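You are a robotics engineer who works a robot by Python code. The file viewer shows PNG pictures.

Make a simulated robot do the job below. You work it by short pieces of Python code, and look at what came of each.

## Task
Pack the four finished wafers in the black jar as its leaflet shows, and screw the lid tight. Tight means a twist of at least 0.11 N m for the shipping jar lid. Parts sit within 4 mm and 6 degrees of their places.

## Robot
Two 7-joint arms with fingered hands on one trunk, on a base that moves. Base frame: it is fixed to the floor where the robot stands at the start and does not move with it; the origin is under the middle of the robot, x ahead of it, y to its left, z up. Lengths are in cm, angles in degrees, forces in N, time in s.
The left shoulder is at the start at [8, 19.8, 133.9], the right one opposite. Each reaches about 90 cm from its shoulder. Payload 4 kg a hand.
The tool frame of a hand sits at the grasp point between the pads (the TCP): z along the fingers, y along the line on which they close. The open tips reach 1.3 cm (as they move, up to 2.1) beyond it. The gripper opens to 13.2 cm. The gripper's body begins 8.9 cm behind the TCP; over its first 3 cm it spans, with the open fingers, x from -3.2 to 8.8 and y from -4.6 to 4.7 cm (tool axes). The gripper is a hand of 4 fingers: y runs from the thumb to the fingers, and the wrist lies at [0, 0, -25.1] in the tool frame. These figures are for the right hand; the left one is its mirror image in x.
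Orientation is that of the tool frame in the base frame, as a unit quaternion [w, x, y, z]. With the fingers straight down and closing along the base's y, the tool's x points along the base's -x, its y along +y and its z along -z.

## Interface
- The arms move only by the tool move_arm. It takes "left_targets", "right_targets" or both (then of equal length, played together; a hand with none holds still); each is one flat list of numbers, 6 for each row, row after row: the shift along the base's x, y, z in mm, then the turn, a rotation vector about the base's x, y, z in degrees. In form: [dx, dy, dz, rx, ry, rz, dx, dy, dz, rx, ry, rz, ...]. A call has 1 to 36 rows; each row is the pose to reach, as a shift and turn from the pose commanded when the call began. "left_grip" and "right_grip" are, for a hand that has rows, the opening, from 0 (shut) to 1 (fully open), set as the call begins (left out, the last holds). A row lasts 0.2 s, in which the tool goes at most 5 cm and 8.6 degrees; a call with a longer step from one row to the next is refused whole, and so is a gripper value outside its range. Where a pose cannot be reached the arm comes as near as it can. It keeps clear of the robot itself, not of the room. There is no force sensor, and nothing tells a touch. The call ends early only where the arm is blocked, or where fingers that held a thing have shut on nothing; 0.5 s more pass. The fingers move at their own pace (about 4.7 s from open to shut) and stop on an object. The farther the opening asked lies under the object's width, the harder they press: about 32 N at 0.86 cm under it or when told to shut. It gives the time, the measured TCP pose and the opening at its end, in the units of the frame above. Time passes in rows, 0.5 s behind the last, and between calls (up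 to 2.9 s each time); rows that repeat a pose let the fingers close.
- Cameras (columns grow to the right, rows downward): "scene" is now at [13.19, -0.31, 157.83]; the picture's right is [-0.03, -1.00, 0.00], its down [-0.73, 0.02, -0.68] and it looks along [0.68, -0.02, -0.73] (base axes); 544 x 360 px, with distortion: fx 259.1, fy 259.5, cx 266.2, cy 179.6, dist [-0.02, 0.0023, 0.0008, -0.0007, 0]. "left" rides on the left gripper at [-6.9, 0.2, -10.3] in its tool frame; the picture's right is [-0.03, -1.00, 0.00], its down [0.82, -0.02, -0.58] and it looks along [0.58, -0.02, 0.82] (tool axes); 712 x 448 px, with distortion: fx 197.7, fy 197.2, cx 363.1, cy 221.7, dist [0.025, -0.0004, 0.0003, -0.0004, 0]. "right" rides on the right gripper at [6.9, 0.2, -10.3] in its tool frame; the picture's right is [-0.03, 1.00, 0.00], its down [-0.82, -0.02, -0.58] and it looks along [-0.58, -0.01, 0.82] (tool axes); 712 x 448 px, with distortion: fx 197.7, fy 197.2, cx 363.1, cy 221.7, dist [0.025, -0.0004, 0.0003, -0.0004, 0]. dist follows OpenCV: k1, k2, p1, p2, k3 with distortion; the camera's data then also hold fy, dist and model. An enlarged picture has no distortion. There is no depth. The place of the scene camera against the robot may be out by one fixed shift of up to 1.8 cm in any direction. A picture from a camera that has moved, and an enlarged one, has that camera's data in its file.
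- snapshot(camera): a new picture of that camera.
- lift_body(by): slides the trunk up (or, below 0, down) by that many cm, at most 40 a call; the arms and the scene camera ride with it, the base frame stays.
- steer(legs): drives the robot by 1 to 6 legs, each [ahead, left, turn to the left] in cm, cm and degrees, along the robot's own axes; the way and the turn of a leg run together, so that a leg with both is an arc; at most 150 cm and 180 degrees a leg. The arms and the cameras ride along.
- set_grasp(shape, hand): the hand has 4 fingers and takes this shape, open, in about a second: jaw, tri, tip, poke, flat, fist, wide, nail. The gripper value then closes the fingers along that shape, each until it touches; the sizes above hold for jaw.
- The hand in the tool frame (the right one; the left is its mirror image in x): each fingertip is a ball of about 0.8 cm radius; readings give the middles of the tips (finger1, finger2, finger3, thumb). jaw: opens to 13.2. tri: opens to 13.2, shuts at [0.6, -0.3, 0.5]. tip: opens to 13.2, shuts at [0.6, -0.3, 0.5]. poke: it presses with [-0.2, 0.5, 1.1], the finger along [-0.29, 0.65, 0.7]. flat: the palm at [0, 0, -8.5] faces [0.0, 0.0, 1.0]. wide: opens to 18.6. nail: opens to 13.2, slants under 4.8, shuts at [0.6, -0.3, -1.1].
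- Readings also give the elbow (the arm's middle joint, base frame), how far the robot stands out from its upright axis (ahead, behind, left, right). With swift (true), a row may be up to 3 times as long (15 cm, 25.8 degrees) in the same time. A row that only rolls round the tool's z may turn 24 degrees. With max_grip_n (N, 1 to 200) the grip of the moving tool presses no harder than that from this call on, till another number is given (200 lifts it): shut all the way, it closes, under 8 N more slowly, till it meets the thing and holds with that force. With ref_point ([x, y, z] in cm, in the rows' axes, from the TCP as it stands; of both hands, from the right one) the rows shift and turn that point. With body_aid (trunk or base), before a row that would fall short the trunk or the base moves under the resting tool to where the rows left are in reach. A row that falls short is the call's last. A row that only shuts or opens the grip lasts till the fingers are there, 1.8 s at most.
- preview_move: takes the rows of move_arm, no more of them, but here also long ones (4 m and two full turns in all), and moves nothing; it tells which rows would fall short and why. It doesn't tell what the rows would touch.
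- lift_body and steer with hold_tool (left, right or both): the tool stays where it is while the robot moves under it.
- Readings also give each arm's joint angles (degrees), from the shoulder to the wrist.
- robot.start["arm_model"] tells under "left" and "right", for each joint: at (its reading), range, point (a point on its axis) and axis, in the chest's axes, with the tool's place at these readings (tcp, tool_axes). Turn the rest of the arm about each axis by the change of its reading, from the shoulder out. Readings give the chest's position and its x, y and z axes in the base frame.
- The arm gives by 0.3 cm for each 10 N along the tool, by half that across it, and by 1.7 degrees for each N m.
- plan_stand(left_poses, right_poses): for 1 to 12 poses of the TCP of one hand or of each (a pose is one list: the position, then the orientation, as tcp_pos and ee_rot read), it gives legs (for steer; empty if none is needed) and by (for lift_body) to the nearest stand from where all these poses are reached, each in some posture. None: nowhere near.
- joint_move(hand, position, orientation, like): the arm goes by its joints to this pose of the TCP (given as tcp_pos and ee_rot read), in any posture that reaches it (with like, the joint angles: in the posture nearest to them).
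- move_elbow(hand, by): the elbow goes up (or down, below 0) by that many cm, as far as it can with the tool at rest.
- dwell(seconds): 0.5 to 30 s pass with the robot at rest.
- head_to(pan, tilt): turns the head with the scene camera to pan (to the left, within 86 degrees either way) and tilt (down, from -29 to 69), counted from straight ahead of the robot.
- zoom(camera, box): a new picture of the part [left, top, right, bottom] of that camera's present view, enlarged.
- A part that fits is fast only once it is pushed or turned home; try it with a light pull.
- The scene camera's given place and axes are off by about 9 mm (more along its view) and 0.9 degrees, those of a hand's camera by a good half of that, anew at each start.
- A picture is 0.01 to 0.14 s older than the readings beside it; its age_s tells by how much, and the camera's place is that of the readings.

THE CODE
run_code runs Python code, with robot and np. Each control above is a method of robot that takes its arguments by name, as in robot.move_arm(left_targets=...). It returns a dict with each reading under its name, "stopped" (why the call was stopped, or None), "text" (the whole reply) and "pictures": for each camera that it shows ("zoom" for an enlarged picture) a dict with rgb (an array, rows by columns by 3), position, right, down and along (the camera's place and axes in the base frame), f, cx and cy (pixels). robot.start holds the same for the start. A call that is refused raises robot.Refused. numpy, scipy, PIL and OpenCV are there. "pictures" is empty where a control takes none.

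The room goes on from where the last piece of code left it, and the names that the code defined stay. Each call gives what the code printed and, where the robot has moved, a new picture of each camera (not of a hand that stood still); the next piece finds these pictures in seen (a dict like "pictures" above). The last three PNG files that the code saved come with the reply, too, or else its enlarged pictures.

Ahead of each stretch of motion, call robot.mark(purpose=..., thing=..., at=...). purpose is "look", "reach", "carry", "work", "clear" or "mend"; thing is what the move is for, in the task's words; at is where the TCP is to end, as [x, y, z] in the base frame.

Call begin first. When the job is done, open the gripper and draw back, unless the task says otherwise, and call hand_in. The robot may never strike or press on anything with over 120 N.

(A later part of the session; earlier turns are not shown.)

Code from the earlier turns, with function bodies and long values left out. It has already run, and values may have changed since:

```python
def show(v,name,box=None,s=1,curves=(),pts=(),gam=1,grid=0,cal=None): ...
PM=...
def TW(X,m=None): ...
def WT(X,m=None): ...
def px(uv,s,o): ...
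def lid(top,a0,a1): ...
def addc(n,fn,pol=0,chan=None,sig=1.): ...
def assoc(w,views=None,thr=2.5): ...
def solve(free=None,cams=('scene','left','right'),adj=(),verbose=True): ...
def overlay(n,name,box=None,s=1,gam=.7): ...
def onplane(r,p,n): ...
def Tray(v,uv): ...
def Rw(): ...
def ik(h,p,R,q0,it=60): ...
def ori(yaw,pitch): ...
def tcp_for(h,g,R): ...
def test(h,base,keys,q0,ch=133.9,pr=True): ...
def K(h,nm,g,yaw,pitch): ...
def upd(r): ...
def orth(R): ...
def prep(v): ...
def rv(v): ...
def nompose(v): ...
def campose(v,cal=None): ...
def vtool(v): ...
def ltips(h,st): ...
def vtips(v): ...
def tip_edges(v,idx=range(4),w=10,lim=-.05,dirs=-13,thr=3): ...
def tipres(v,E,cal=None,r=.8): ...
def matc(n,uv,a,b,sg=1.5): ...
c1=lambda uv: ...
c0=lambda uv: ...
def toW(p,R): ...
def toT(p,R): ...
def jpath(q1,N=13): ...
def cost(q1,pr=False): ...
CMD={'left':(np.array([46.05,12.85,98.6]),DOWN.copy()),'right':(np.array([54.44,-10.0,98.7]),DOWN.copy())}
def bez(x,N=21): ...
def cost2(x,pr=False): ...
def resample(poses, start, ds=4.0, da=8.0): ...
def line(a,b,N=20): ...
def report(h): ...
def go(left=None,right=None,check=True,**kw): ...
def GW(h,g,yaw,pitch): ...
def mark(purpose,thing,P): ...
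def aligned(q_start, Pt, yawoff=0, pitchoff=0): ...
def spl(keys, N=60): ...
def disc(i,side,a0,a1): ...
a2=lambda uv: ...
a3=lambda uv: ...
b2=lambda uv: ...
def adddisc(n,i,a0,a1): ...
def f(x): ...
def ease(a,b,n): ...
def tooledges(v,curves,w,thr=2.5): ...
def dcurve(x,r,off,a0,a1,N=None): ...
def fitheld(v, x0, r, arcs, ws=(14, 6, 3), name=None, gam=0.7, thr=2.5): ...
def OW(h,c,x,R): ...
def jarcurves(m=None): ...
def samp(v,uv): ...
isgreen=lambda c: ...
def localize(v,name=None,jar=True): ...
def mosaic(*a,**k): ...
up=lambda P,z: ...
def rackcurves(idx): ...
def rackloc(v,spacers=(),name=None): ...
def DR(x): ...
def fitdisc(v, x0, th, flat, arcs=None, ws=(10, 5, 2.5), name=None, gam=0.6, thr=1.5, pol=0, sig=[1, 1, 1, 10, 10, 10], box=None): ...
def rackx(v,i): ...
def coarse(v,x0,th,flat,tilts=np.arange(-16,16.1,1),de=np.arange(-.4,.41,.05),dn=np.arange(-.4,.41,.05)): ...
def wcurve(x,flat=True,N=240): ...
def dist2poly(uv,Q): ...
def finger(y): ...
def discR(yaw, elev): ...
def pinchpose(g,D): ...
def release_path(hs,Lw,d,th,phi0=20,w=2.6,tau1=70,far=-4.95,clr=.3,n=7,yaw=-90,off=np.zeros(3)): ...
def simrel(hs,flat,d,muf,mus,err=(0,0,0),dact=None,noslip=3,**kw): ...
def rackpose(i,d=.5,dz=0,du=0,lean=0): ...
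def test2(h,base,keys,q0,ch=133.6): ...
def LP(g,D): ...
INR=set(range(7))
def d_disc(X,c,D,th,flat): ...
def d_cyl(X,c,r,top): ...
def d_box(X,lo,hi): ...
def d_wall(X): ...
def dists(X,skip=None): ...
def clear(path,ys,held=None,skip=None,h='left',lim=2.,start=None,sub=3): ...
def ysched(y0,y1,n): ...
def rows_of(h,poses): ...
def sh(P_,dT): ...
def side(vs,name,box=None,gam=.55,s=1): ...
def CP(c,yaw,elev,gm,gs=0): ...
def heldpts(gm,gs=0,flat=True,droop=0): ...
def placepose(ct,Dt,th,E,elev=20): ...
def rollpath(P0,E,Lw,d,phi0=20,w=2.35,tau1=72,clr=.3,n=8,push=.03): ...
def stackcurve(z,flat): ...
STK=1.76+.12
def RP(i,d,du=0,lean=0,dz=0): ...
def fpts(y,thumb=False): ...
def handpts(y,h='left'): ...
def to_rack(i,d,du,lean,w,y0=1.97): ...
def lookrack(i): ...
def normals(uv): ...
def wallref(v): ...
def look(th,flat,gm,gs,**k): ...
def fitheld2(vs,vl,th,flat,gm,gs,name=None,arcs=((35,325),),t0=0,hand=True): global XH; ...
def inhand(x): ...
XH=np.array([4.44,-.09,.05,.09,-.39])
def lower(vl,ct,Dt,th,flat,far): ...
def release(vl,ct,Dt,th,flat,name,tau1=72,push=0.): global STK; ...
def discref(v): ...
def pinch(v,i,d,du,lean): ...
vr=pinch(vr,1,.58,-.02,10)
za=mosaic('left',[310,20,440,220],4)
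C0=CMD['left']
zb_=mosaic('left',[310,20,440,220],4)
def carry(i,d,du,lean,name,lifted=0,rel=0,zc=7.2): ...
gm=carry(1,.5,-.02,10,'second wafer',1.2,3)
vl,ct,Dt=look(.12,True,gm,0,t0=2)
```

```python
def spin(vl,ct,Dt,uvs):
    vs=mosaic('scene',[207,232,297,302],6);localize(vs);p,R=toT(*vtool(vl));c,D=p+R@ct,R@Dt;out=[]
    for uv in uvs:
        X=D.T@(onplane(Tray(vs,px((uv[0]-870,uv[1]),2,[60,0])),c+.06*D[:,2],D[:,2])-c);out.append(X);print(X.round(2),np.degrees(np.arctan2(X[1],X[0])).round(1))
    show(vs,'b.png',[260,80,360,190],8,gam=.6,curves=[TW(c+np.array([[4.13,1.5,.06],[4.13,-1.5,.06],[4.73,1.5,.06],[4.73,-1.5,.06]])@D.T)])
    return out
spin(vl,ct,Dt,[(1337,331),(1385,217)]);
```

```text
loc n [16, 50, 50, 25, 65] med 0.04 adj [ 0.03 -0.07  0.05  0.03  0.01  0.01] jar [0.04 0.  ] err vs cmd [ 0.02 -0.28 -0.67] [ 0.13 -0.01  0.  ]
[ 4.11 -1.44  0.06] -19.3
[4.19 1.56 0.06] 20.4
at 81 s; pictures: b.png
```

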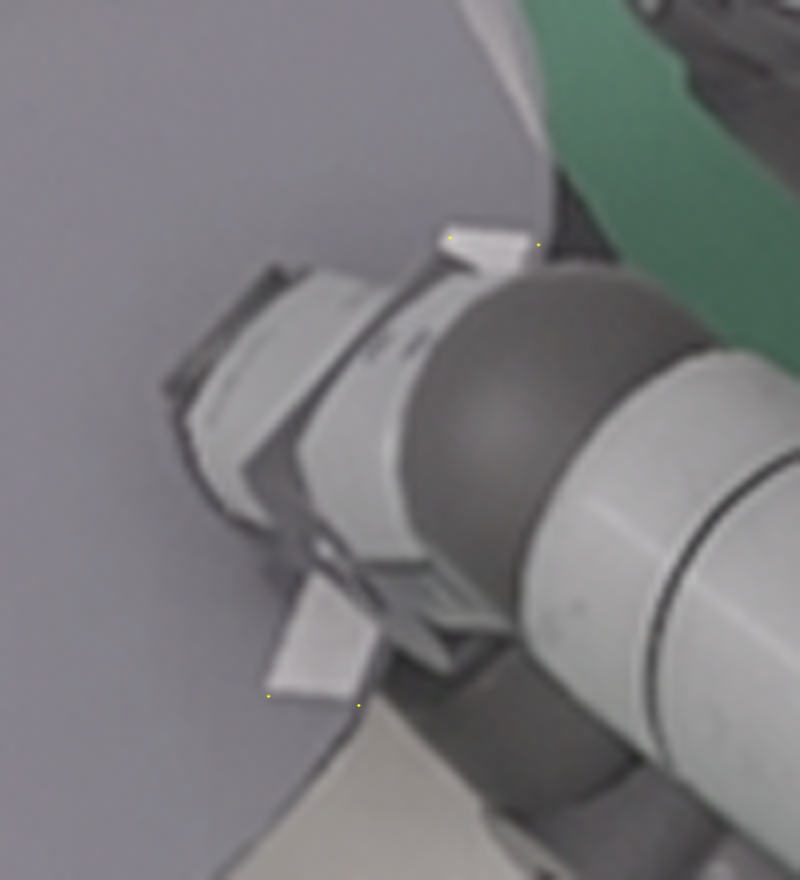

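```python
vl=lower(vl,ct,Dt,.12,True,4.86)
```

```text
clearance [((0.13, 3), ('held', 'wall')), ((0.22, 5), ('held', 'stack')), ((0.68, 5), ('hand', 'stack')), ((0.68, 5), ('hand', 'wall')), ((1.03, 5), ('hand', 'pins'))]
left t 82.2 tcpT [ 1.42 -4.77  5.88] err [ 0.08  0.04 -0.11] [0.29 0.28 0.14] w 0.01 q [-62.1, -3.1, 36.3, 52.4, -25.9, -127.7, -26.1] chest [17.07, -0.13, 133.22] 
   tips [[-1.75, 0.62, 0.31], [1.71, 0.54, 0.4], [1.8, -0.39, 0.5], [-1.71, -0.59, 0.48]]
["left joints allow a turn about the tool's z of: [150.0, -200.0]"]
loc n [38, 50, 50, 21, 62] med 0.07 adj [ 0.03 -0.09  0.04  0.05  0.    0.01] jar [ 0.04 -0.  ] err vs cmd [ 0.01 -0.28 -0.68] [ 0.14 -0.01 -0.  ]
loc n [0, 4, 0, 20, 23] med 0.14 adj [-0.02 -0.02 -0.18  0.55 -0.02  0.01] jar [0.   0.01] err vs cmd [ 0.12  0.05 -0.24] [0.78 0.4  0.15]
wallref n 124 med 0.34 adj [-0.08 -0.01 -0.07  0.24 -0.31 -0.13] err vs cmd [ 0.09  0.   -0.07]
far edge [0.09 4.9  2.32] stack 2.1799999999999997
at 82 s; pictures: scene, left, a.png
```

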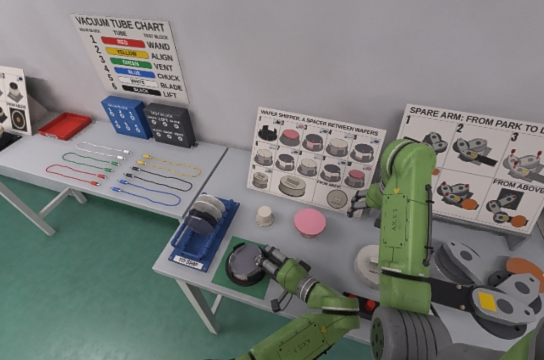

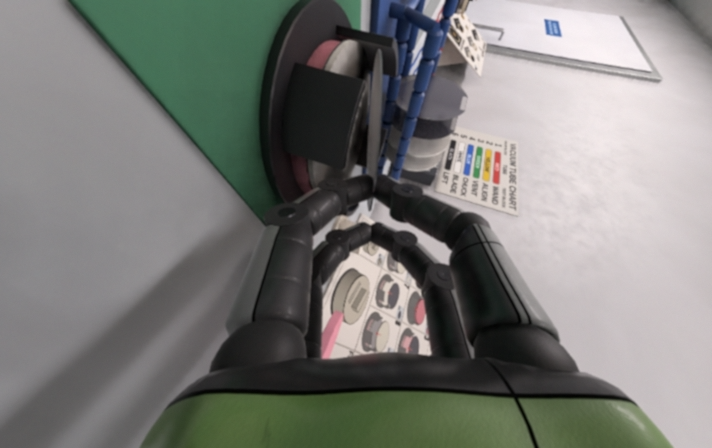

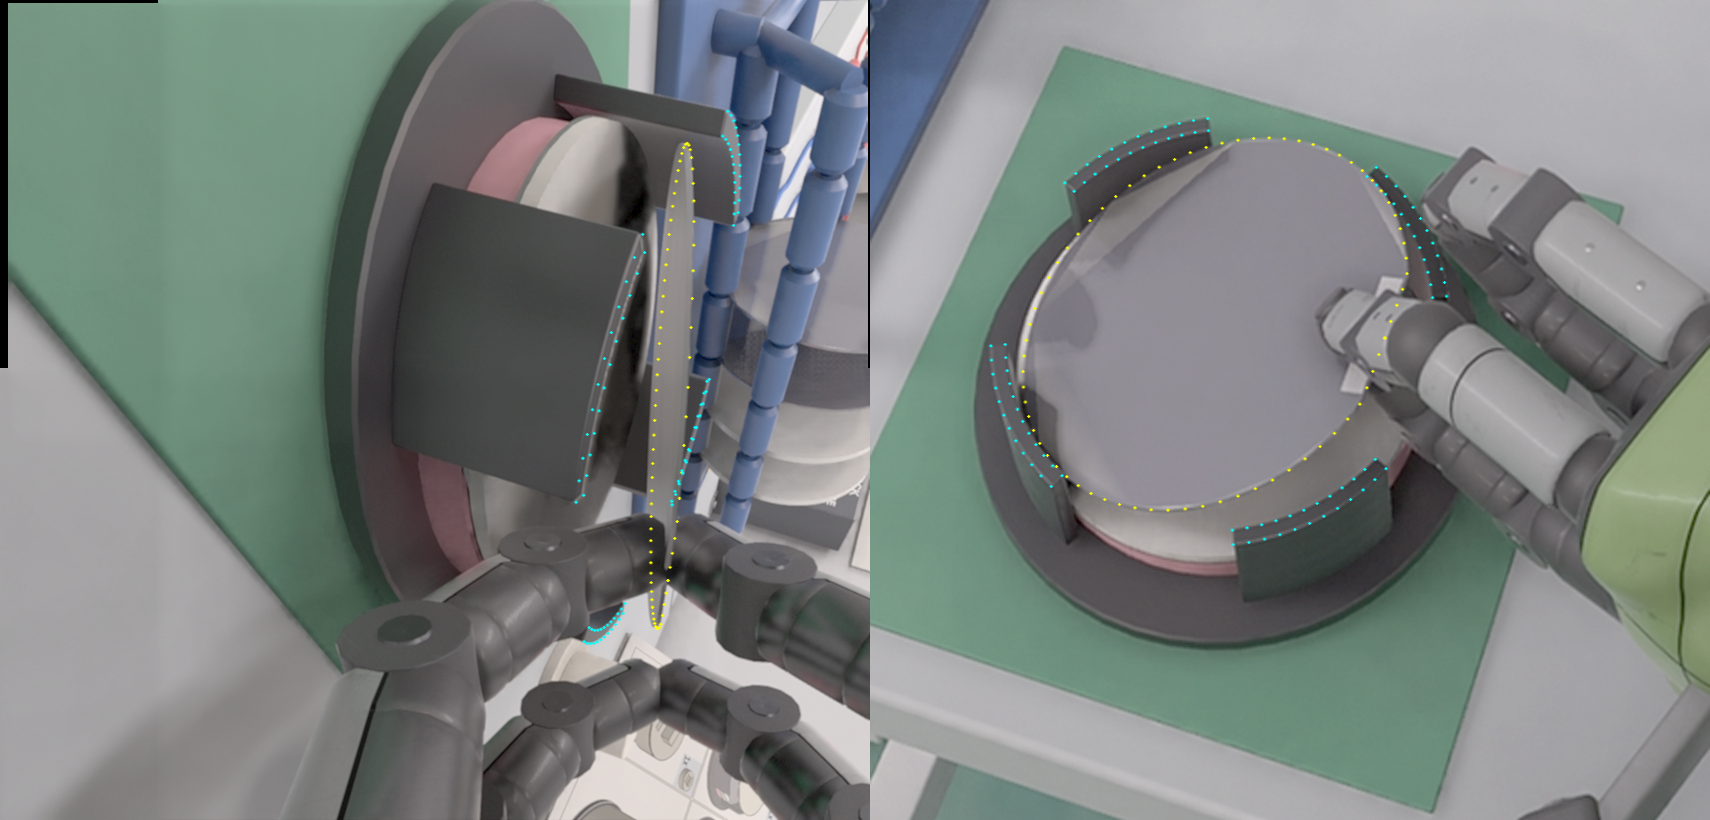

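```python
def release(vl,ct,Dt,th,flat,name,tau1=72,push=0.):
    global STK
    CMD['left']=vtool(vl);p,R=toT(*CMD['left']);Ef=p+R@(ct-5*Dt[:,0]-th/2*Dt[:,2]);dz=min(0,STK+.04-Ef[2]);du=-.8*(p+R@ct)[0];P0T=(p+[du,0,dz],R);P0=toW(*P0T);Lw=9.73 if flat else 10.
    PRl=rollpath(P0T,[Ef[0]+du,Ef[1],STK],Lw,Lw-5-XH[0],tau1=tau1,push=push);clear([P0]+PRl,.8+2.35/2,start=P0,lim=1.2)
    mark('clear',name,PRl[-1])
    go(left=[P0]*5+PRl,left_grip=2.35/13.2);STK+=th
    v=mosaic('left',[290,0,580,240],3);localize(v,jar=False);v['adj']*=.5;wallref(v)
    show(v,'b.png',s=1.3,gam=.55,curves=[stackcurve(STK,flat)]+jarcurves()[:1])
release(vl,ct,Dt,.12,True,'second wafer',68,-.05)
```

```text
lower tip [ 0.01 -4.3   3.51] -> [-0.03 -5.01  3.28]
clearance [((-0.01, 0), ('hand', 'stack')), ((0.28, 0), ('hand', 'wall')), ((0.67, 0), ('hand', 'pins')), ((0.76, 0), ('hand', 'flange'))]
left t 85.8 tcpT [ 1.29 -4.63  5.35] err [-0.01  0.02  0.04] [-0.31  0.51  0.26] w 2.57 q [-44.1, -29.2, 52.3, 85.9, 5.4, -102.7, -45.8] chest [16.95, -0.12, 133.12] 
   tips [[-1.79, 2.01, 0.45], [1.83, 1.89, 0.45], [1.76, -1.95, 0.58], [-1.8, -2.03, 0.51]]
["left joints allow a turn about the tool's z of: [120.0, -210.0]"]
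loc n [11, 12, 0, 13, 29] med 0.18 adj [-0.06 -0.    0.06 -0.19  0.08 -0.  ] jar [0.   0.01] err vs cmd [-0.03  0.01  0.1 ] [-0.56  0.49  0.22]
wallref n 162 med 0.37 adj [-0.01  0.01 -0.   -0.03 -0.15 -0.21] err vs cmd [0.02 0.02 0.07]
at 86 s; pictures: scene, left, b.png
```

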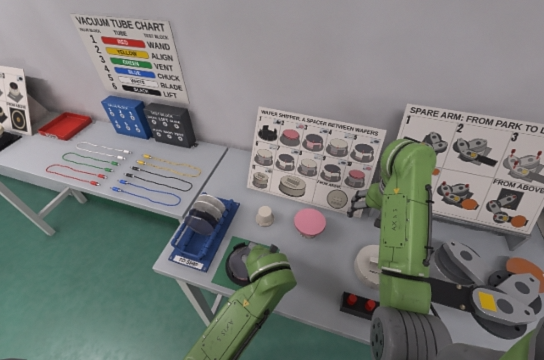

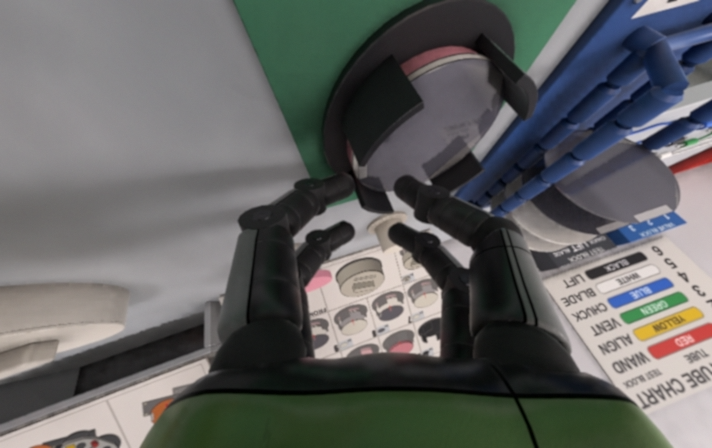

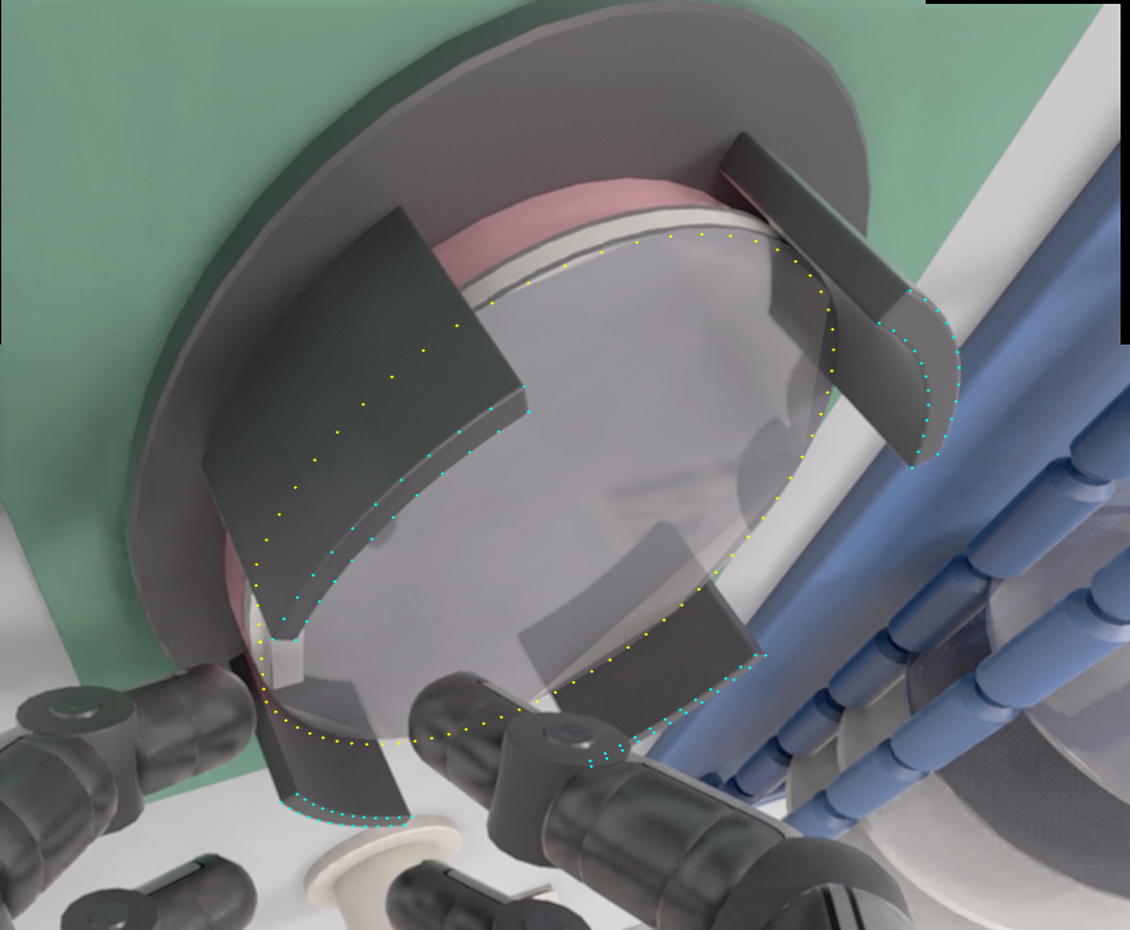

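```python
placepose.__defaults__=(22,);rollpath.__defaults__=(22,2.35,72,.3,7,.03)
Pp=to_rack(5,.5,.04,0,.9)
mark('reach','second spacer',RP(5,.5,.04))
go(left=Pp,left_grip=.9/13.2)
vr=lookrack(5)
vs=mosaic('scene',[207,232,297,302],6);localize(vs);show(vs,'b.png',s=2,gam=.55,curves=[stackcurve(STK,True)]+jarcurves()[:1]);
```

```text
clearance [((0.8, 0), ('hand', 'stack')), ((1.04, 16), ('hand', 'd5')), ((1.27, 16), ('hand', 'd4')), ((1.32, 0), ('hand', 'wall'))]
clearance [((0.14, 0), ('hand', 'd4')), ((0.26, 0), ('hand', 'd5'))]
left t 89.7 tcpT [13.04 18.43 14.21] err [-0.06  0.06 -0.06] [-0.33  0.03 -0.06] w 0.98 q [-14.3, 23.2, 51.4, 32.2, 19.6, -127.8, 32.1] chest [17.08, -0.07, 133.12] 
   tips [[-1.81, 1.37, 0.63], [1.81, 1.27, 0.41], [1.77, -1.24, 0.47], [-1.84, -1.22, 0.56]]
["left joints allow a turn about the tool's z of: [210.0, -140.0]"]
rackloc n [0, 0, 0, 0, 0, 2, 0, 0] med 0.02 adj [-0.   -0.01 -0.01 -0.   -0.    0.  ] err vs cmd [-0.05  0.02 -0.02] [-0.39  0.08 -0.06] grip pt [13.04 17.01 13.01]
discref n 54 change [ 0.05 -0.08  0.07  0.    0.01 -0.02] err vs cmd [ 0.02 -0.03  0.05] grip pt [13.12 16.95 13.07]
loc n [50, 50, 50, 50, 101] med 0.2 adj [ 0.03 -0.12  0.1   0.07  0.03  0.  ] jar [ 0.03 -0.  ] err vs cmd [ 0.18 -0.16 -0.64] [ 0.1   0.08 -0.  ]
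at 90 s; pictures: scene, left, a.png, b.png
```

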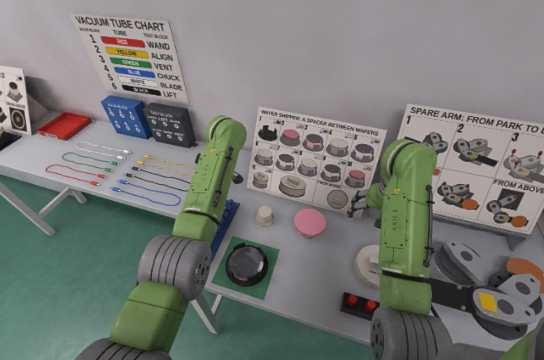

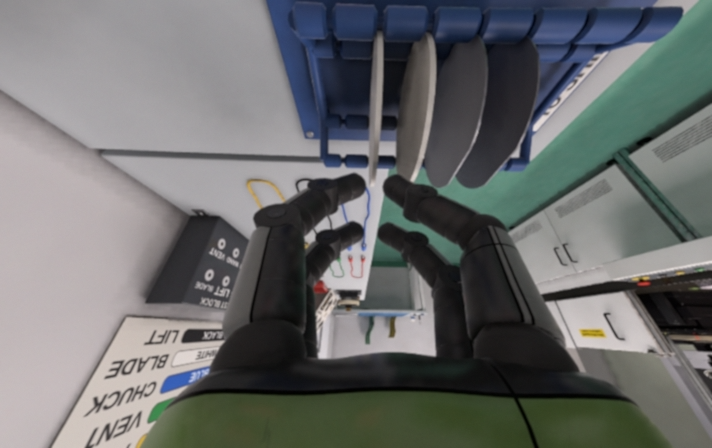

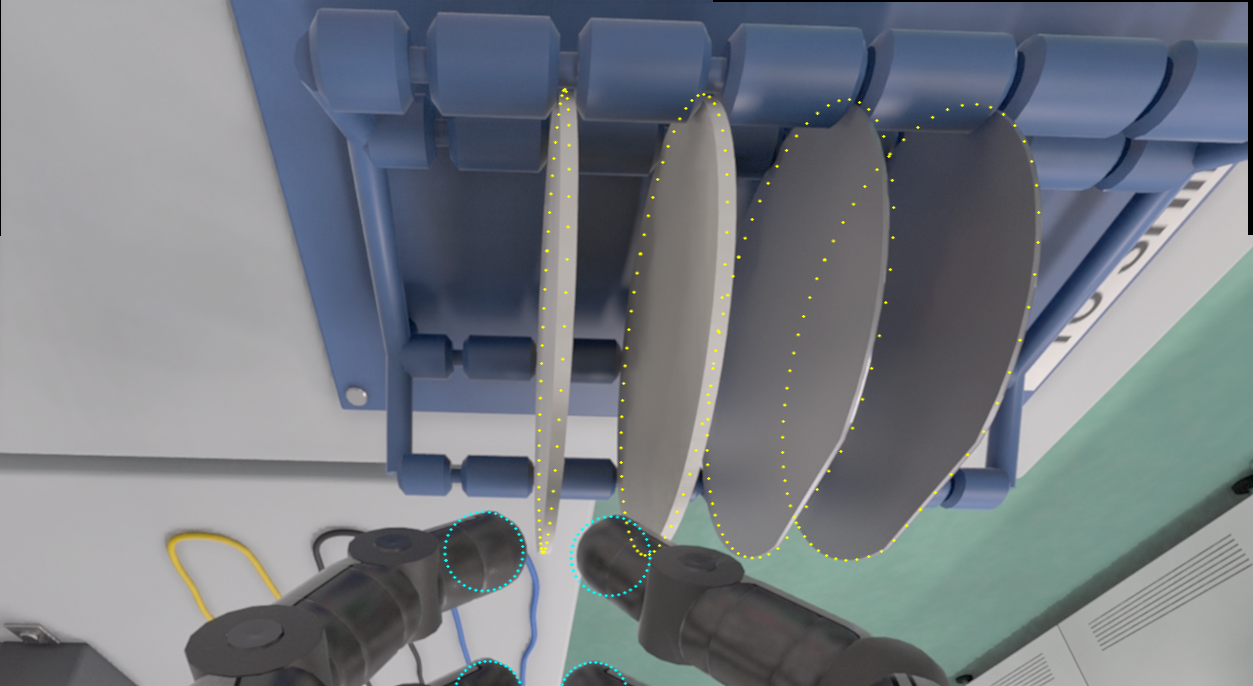

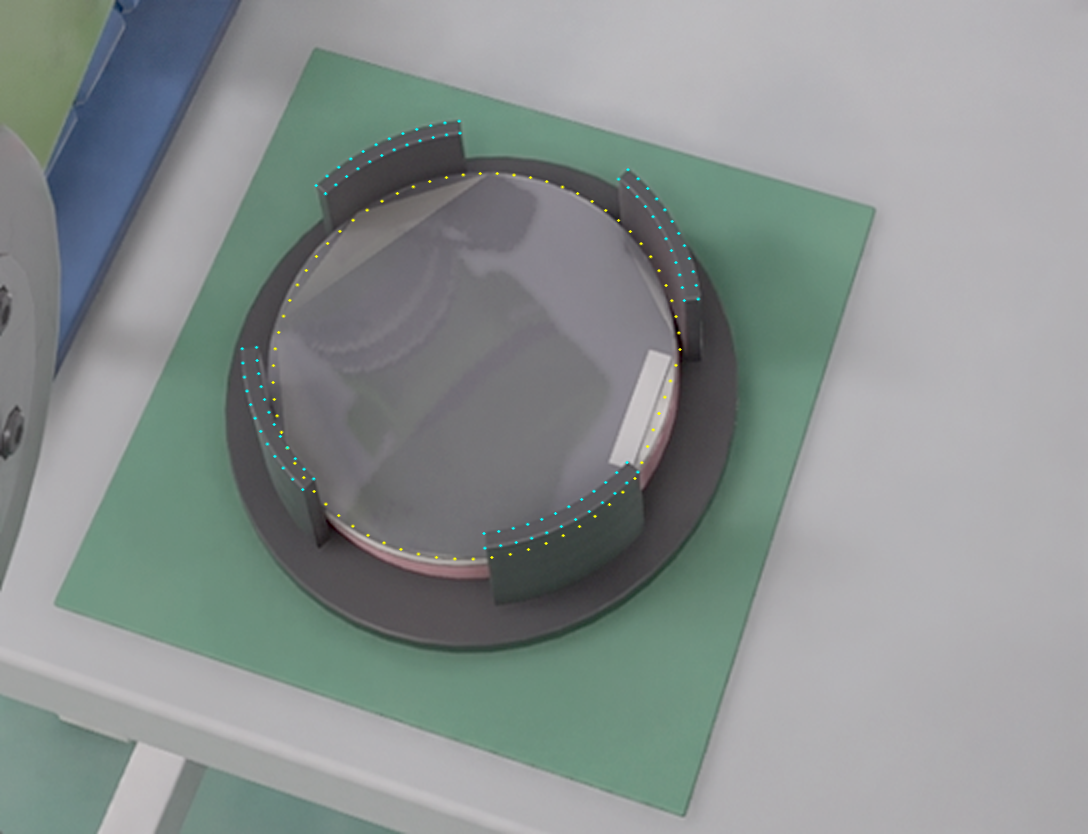

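```python
import inspect
vr=pinch(vr,5,.5,.04,0)
```

```text
left t 90.7 tcpT [13.09 18.57 12.3 ] err [-0.01  0.2   0.03] [-0.36 -0.25  0.04] w 0.98 q [-14.2, 22.8, 49.1, 32.6, 17.4, -124.0, 30.9] chest [17.04, -0.07, 133.12] 
   tips [[-1.81, 1.37, 0.63], [1.81, 1.27, 0.41], [1.77, -1.24, 0.47], [-1.84, -1.22, 0.56]]
["left joints allow a turn about the tool's z of: [200.0, -140.0]"]
left t 91.9 tcpT [13.1  18.54 12.28] err [0.   0.17 0.01] [-0.36 -0.25  0.04] w 0.01 q [-14.2, 22.7, 49.1, 32.7, 17.4, -124.0, 30.9] chest [17.05, -0.07, 133.12] 
   tips [[-1.76, 0.58, 0.47], [1.8, 0.52, 0.42], [1.79, -0.49, 0.42], [-1.82, -0.6, 0.4]]
["left joints allow a turn about the tool's z of: [200.0, -140.0]"]
rackloc n [0, 0, 0, 0, 0, 0, 0, 0] med 0.0 adj [0. 0. 0. 0. 0. 0.] err vs cmd [ 0.06  0.14 -0.05] [-0.29 -0.25  0.01] grip pt [13.17 17.13 10.98]
discref n 48 change [-0.05  0.03 -0.04 -0.01 -0.01  0.03] err vs cmd [ 0.    0.15 -0.09] grip pt [13.11 17.14 10.93]
at 92 s; pictures: scene, left, a.png
```

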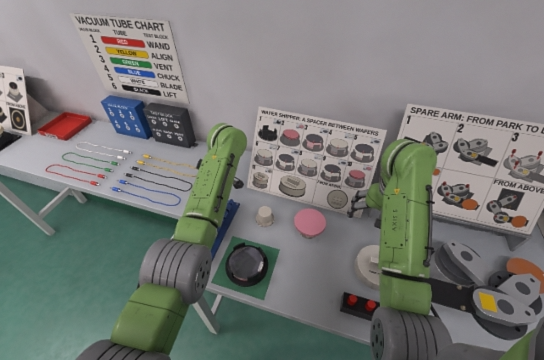

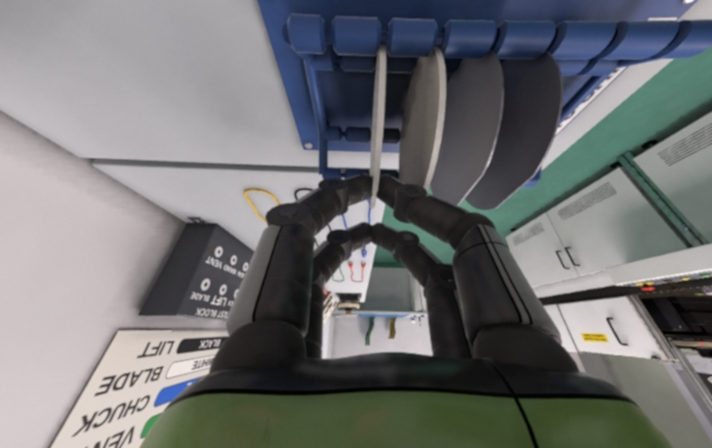

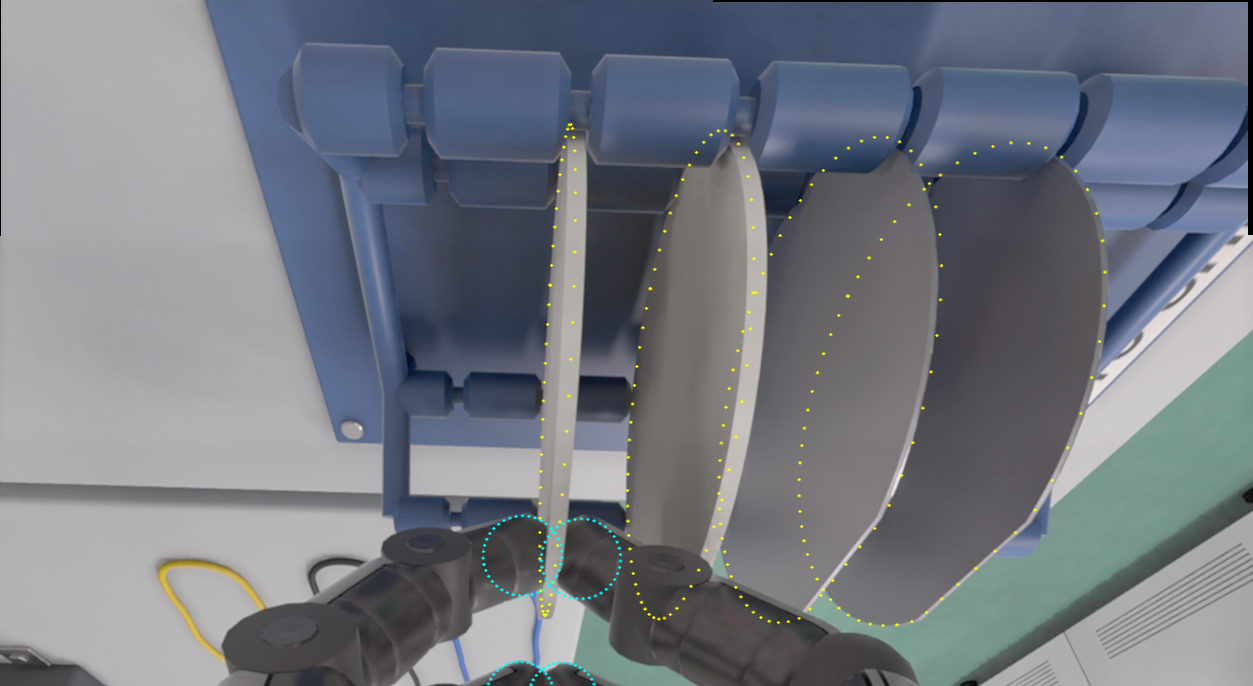

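```python
gm=carry(5,.55,.04,0,'second spacer')
vl,ct,Dt=look(.3,False,gm,0)
```

```text
clearance [((0.18, 0), ('held', 'rail')), ((1.51, 20), ('held', 'wall')), ((1.53, 0), ('hand', 'd4')), ((1.76, 6), ('held', 'd4'))]
left t 97.4 tcpT [ 1.51 -5.24  9.17] err [ 0.13 -0.13  0.02] [-0.21  0.02 -0.25] w 0.01 q [-62.5, -8.6, 48.0, 50.2, -24.9, -129.0, -29.7] chest [16.95, -0.2, 133.19] 
   tips [[-1.76, 0.58, 0.47], [1.8, 0.52, 0.42], [1.79, -0.49, 0.42], [-1.82, -0.6, 0.4]]
["left joints allow a turn about the tool's z of: [140.0, -200.0]"]
loc n [15, 50, 50, 24, 59] med 0.03 adj [ 0.03 -0.05  0.04  0.02 -0.    0.  ] jar [0.04 0.  ] err vs cmd [ 0.   -0.26 -0.68] [ 0.13 -0.02 -0.  ]
loc n [3, 2, 0, 32, 43] med 0.25 adj [-0.21  0.1  -0.32  0.11 -0.92 -0.42] jar [0.   0.01] err vs cmd [ 0.   -0.17 -0.13] [ 0.14 -0.75 -0.65]
wallref n 172 med 0.31 adj [-0.08  0.11 -0.05 -0.03 -0.2  -0.28] err vs cmd [ 0.09 -0.1  -0.02]
held: pinch in disc [ 4.42  0.   -0.02] tilt [0.309 0.081 1.002] n 116 143 centre [0.11 0.09 7.21] m [-0.009 -0.939  0.345] s [ 1.    -0.007  0.007] far edge [0.16 4.73 5.34]
at 97 s; pictures: scene, left, a.png
```

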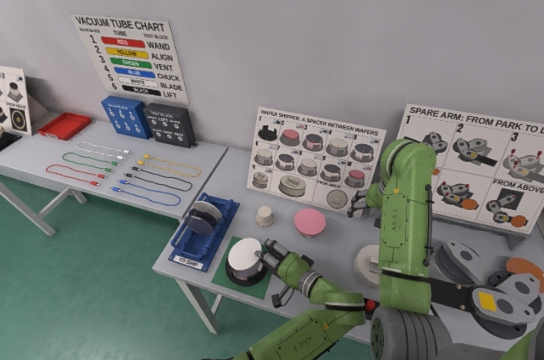

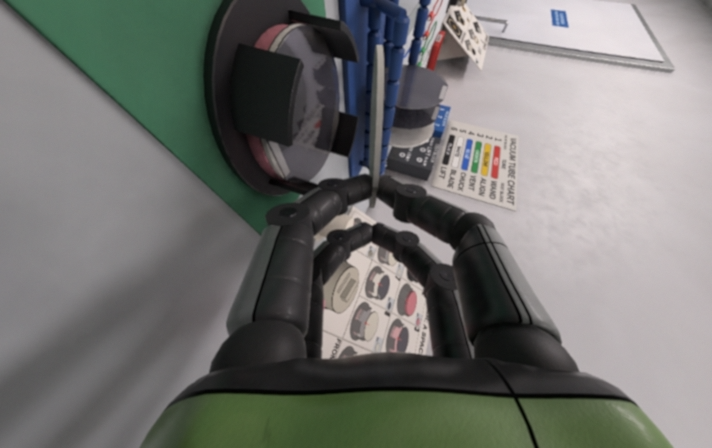

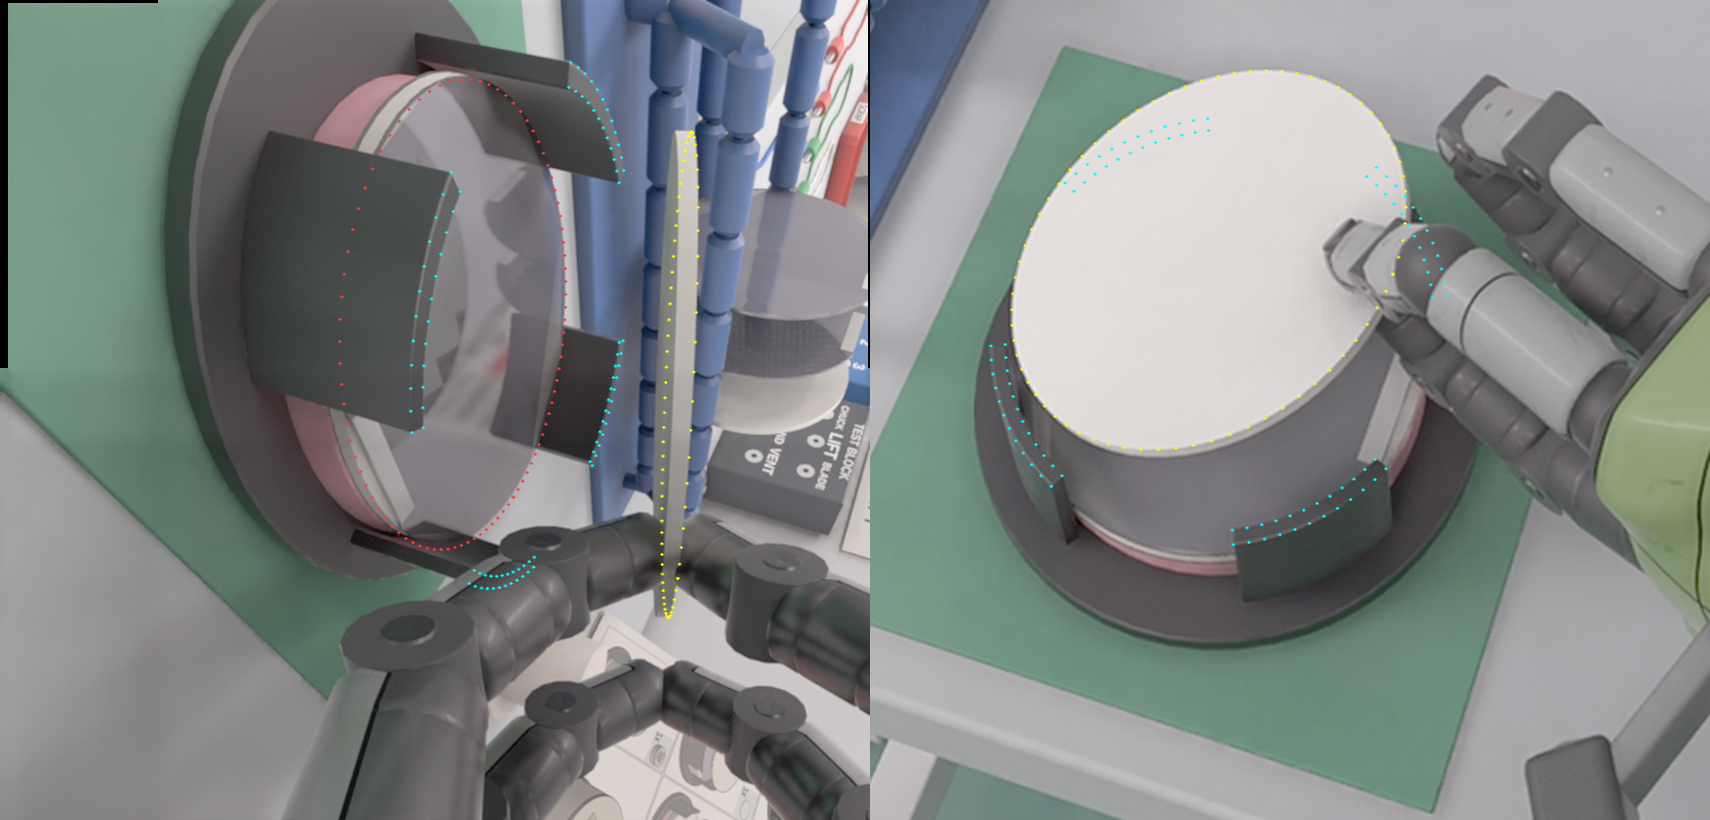

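```python
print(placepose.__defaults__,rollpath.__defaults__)
vl=lower(vl,ct,Dt,.3,False,4.8)
```

```text
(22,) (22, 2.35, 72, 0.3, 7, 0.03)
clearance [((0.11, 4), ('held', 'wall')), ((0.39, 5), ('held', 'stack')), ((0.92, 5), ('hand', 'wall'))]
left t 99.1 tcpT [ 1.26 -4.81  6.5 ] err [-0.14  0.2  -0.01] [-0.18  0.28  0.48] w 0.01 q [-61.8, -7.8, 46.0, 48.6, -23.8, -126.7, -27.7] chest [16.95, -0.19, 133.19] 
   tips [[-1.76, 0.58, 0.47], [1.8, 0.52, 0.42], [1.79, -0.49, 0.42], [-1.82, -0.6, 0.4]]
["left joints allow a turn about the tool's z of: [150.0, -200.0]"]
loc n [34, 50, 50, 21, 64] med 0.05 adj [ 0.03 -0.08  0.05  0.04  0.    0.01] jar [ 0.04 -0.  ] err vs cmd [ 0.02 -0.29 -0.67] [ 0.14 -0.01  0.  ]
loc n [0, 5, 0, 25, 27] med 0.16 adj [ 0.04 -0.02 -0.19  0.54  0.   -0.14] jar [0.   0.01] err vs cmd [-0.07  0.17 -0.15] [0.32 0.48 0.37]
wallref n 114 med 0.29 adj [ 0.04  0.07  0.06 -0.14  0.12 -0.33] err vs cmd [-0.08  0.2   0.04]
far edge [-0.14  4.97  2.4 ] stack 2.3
at 99 s; pictures: scene, left, a.png
```

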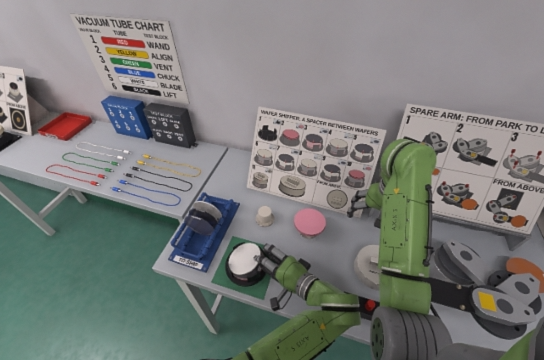

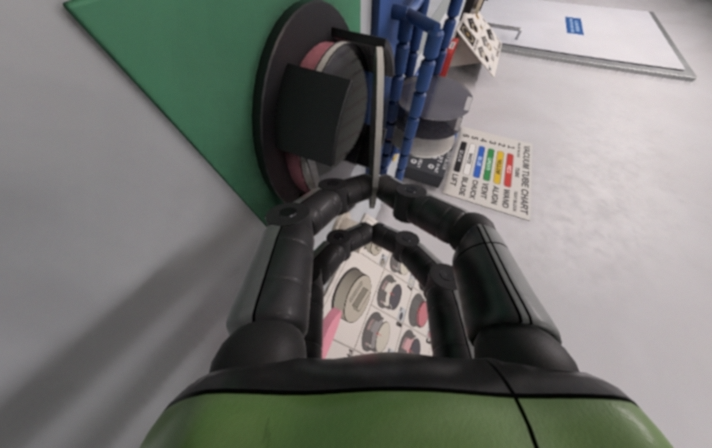

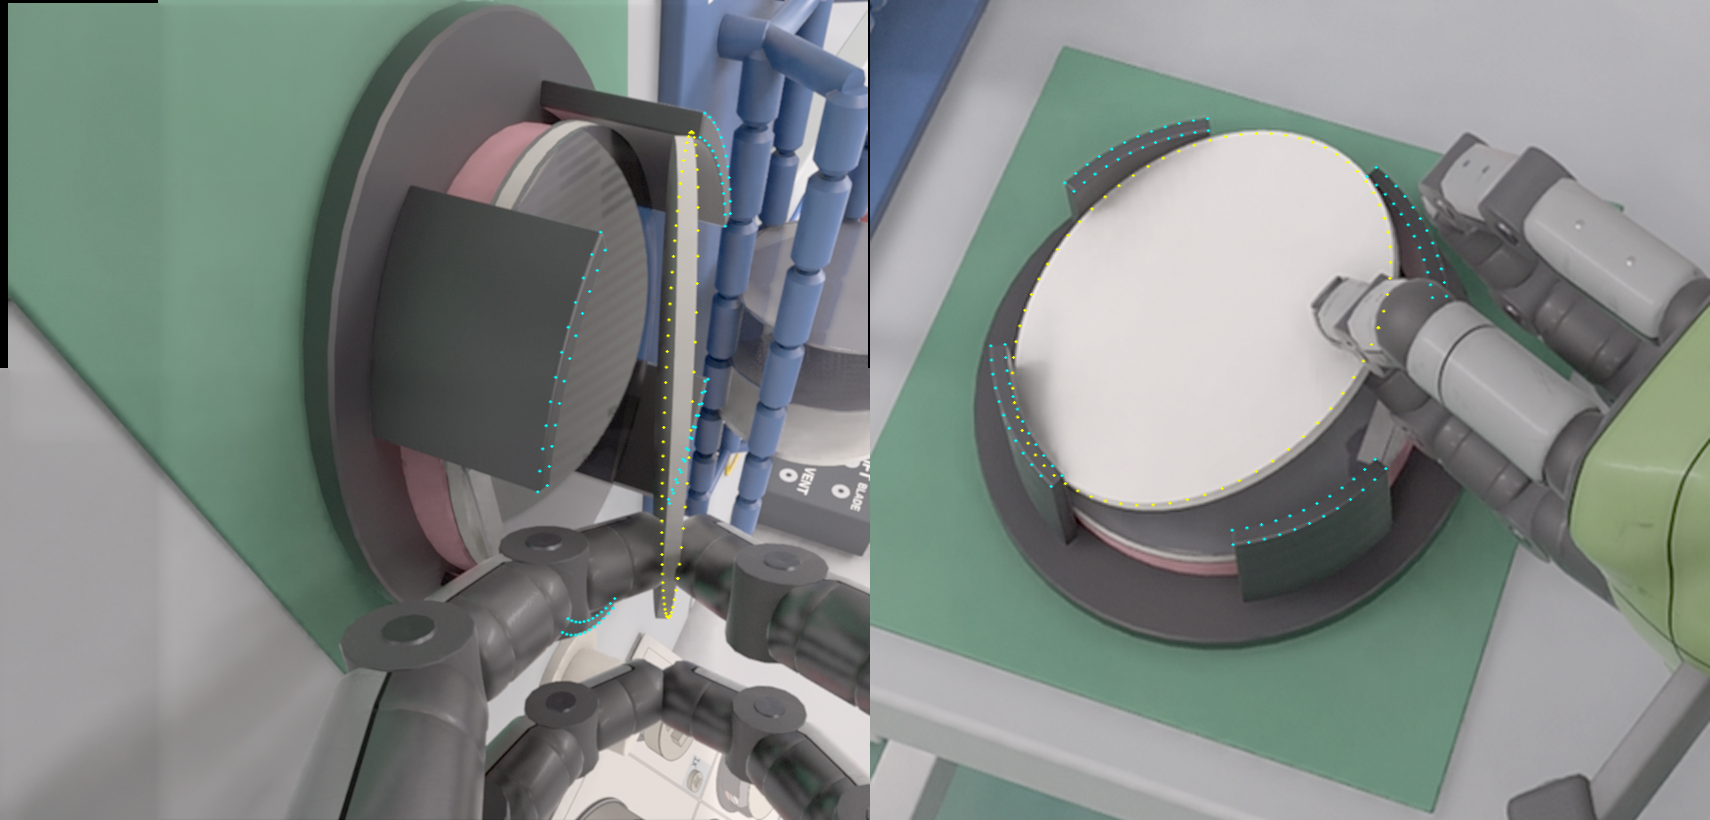

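```python
release(vl,ct,Dt,.3,False,'second spacer',70,-.05)
vs=mosaic('scene',[207,232,297,302],6);localize(vs);show(vs,'a.png',s=2,gam=.55,curves=[stackcurve(STK,False)]+jarcurves()[:1]);
```

```text
lower tip [-0.   -4.42  4.21] -> [-0.04 -5.25  3.4 ]
clearance [((0.28, 5), ('hand', 'stack')), ((0.55, 0), ('hand', 'wall'))]
left t 102.4 tcpT [ 1.3  -4.95  5.25] err [-0.08 -0.11 -0.09] [0.09 0.49 0.56] w 2.31 q [-42.4, -34.4, 61.0, 80.3, 7.4, -99.0, -48.6] chest [17.0, -0.06, 133.22] 
   tips [[-1.88, 1.93, 0.55], [1.81, 1.99, 0.49], [1.76, -2.05, 0.47], [-1.78, -2.02, 0.49]]
["left joints allow a turn about the tool's z of: [120.0, -220.0]"]
loc n [11, 10, 0, 18, 25] med 0.26 adj [-0.    0.1   0.04 -0.07 -0.05 -0.02] jar [0.   0.01] err vs cmd [-0.13 -0.01 -0.03] [0.02 0.35 0.56]
wallref n 140 med 0.23 adj [ 0.04  0.15 -0.02 -0.05 -0.24 -0.2 ] err vs cmd [-0.09  0.02 -0.05]
loc n [33, 50, 19, 1, 39] med 0.01 adj [ 0.02 -0.02  0.01  0.   -0.02 -0.01] jar [ 0.01 -0.02] err vs cmd [-0.06 -0.17 -0.71] [ 0.09 -0.06 -0.02]
at 102 s; pictures: scene, left, b.png, a.png
```

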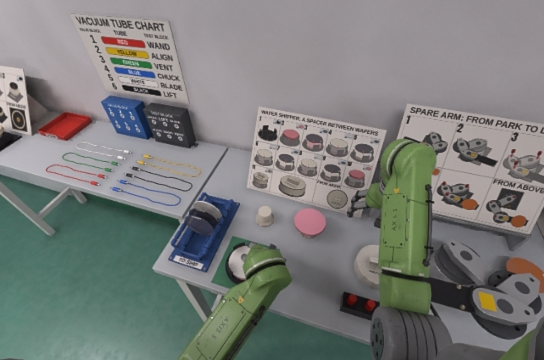

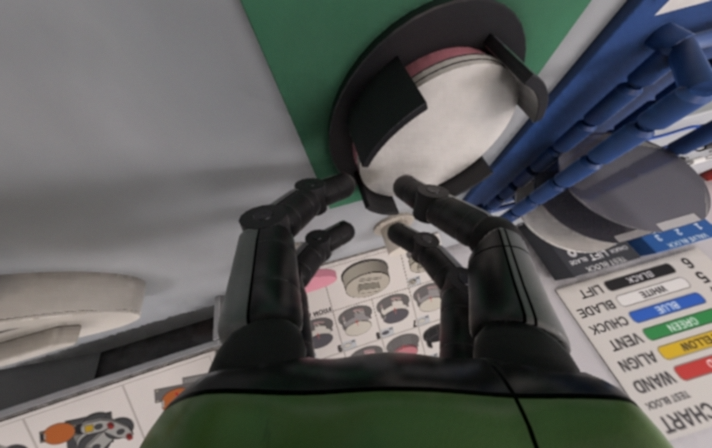

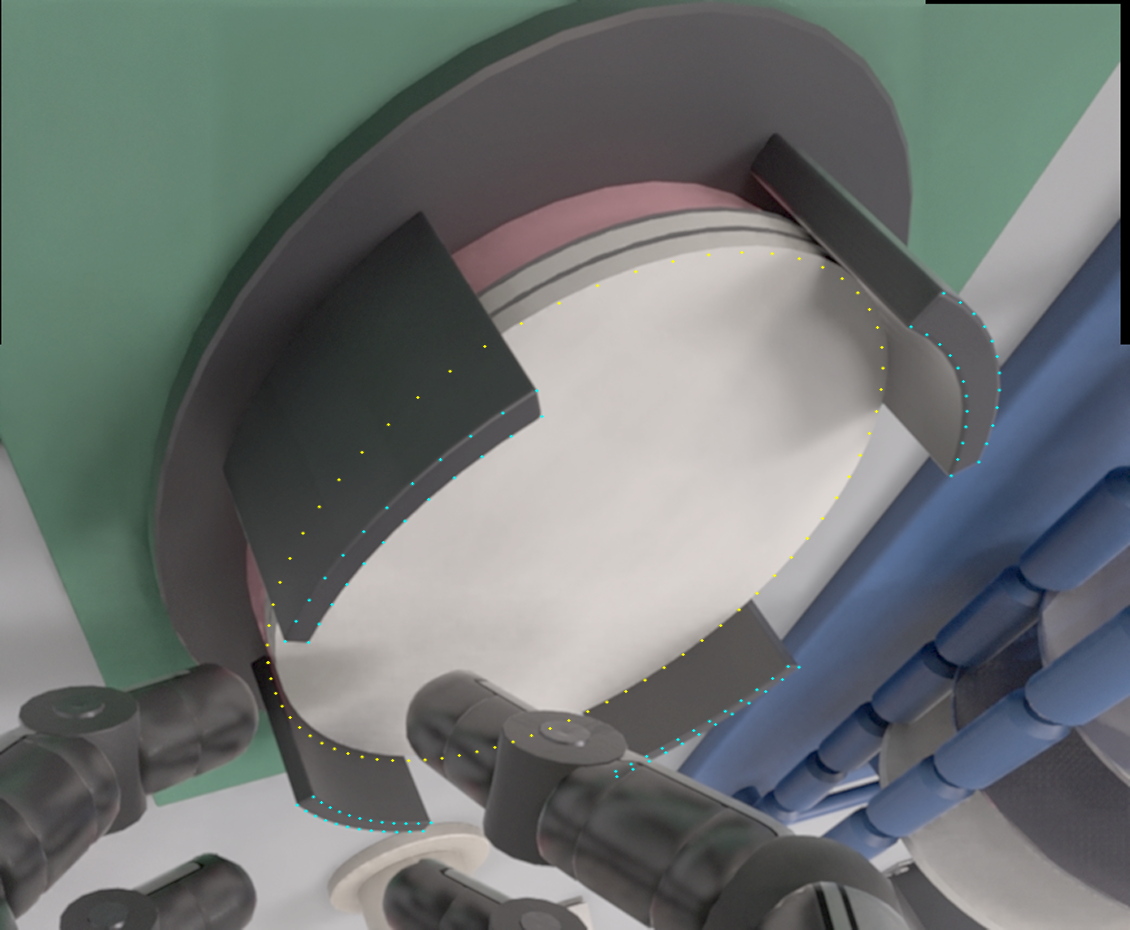

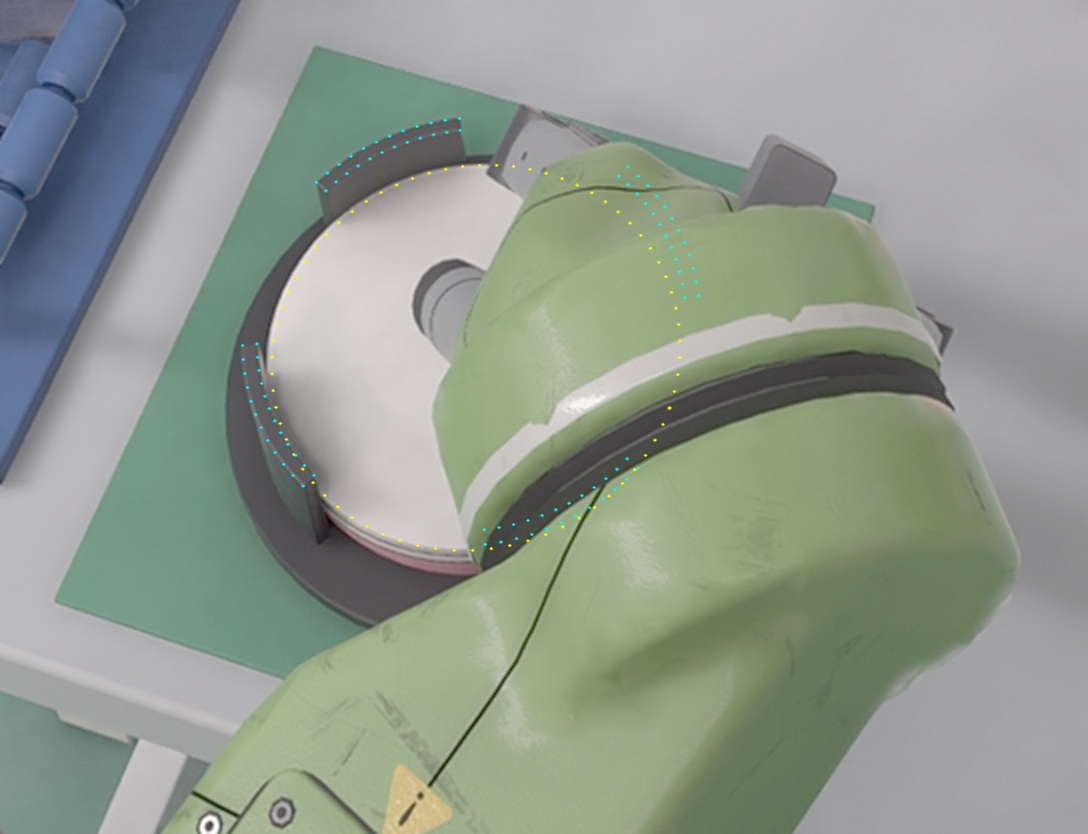

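```python
Pp=to_rack(2,.55,-.06,10,.75)
mark('reach','third wafer',RP(2,.55,-.06,10))
go(left=Pp,left_grip=.75/13.2)
vr=lookrack(2)
vs=mosaic('scene',[207,232,297,302],6);localize(vs);show(vs,'b.png',s=2,gam=.55,curves=[stackcurve(STK,False)]+jarcurves()[:1]);
```

```text
clearance [((0.77, 0), ('hand', 'stack')), ((0.9, 16), ('hand', 'd2')), ((1.39, 16), ('hand', 'd3'))]
clearance [((0.03, 0), ('hand', 'd3')), ((0.24, 0), ('hand', 'd2'))]
left t 106.3 tcpT [ 4.31 18.36 13.88] err [-0.13 -0.01 -0.05] [-0.49  0.27  0.2 ] w 0.72 q [-12.3, -14.1, 75.7, 52.8, 19.0, -124.0, 29.7] chest [17.01, -0.04, 133.25] 
   tips [[-1.74, 1.17, 0.51], [1.79, 1.12, 0.49], [1.8, -1.09, 0.45], [-1.8, -1.1, 0.54]]
["left joints allow a turn about the tool's z of: [210.0, -140.0]"]
rackloc n [0, 0, 0, 0, 16, 5, 15, 4] med 0.25 adj [ 0.05 -0.06  0.08  0.03 -0.03  0.03] err vs cmd [-0.07 -0.03  0.04] [-0.36  0.2   0.22] grip pt [ 4.59 16.95 12.75]
discref n 36 change [-0.02  0.02 -0.   -0.   -0.01  0.  ] err vs cmd [-0.09 -0.02  0.04] grip pt [ 4.57 16.96 12.75]
loc n [50, 50, 50, 50, 101] med 0.17 adj [ 0.05 -0.14  0.07  0.09  0.02 -0.  ] jar [ 0.03 -0.  ] err vs cmd [ 0.07 -0.19 -0.65] [ 0.13  0.03 -0.01]
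at 106 s; pictures: scene, left, a.png, b.png
```

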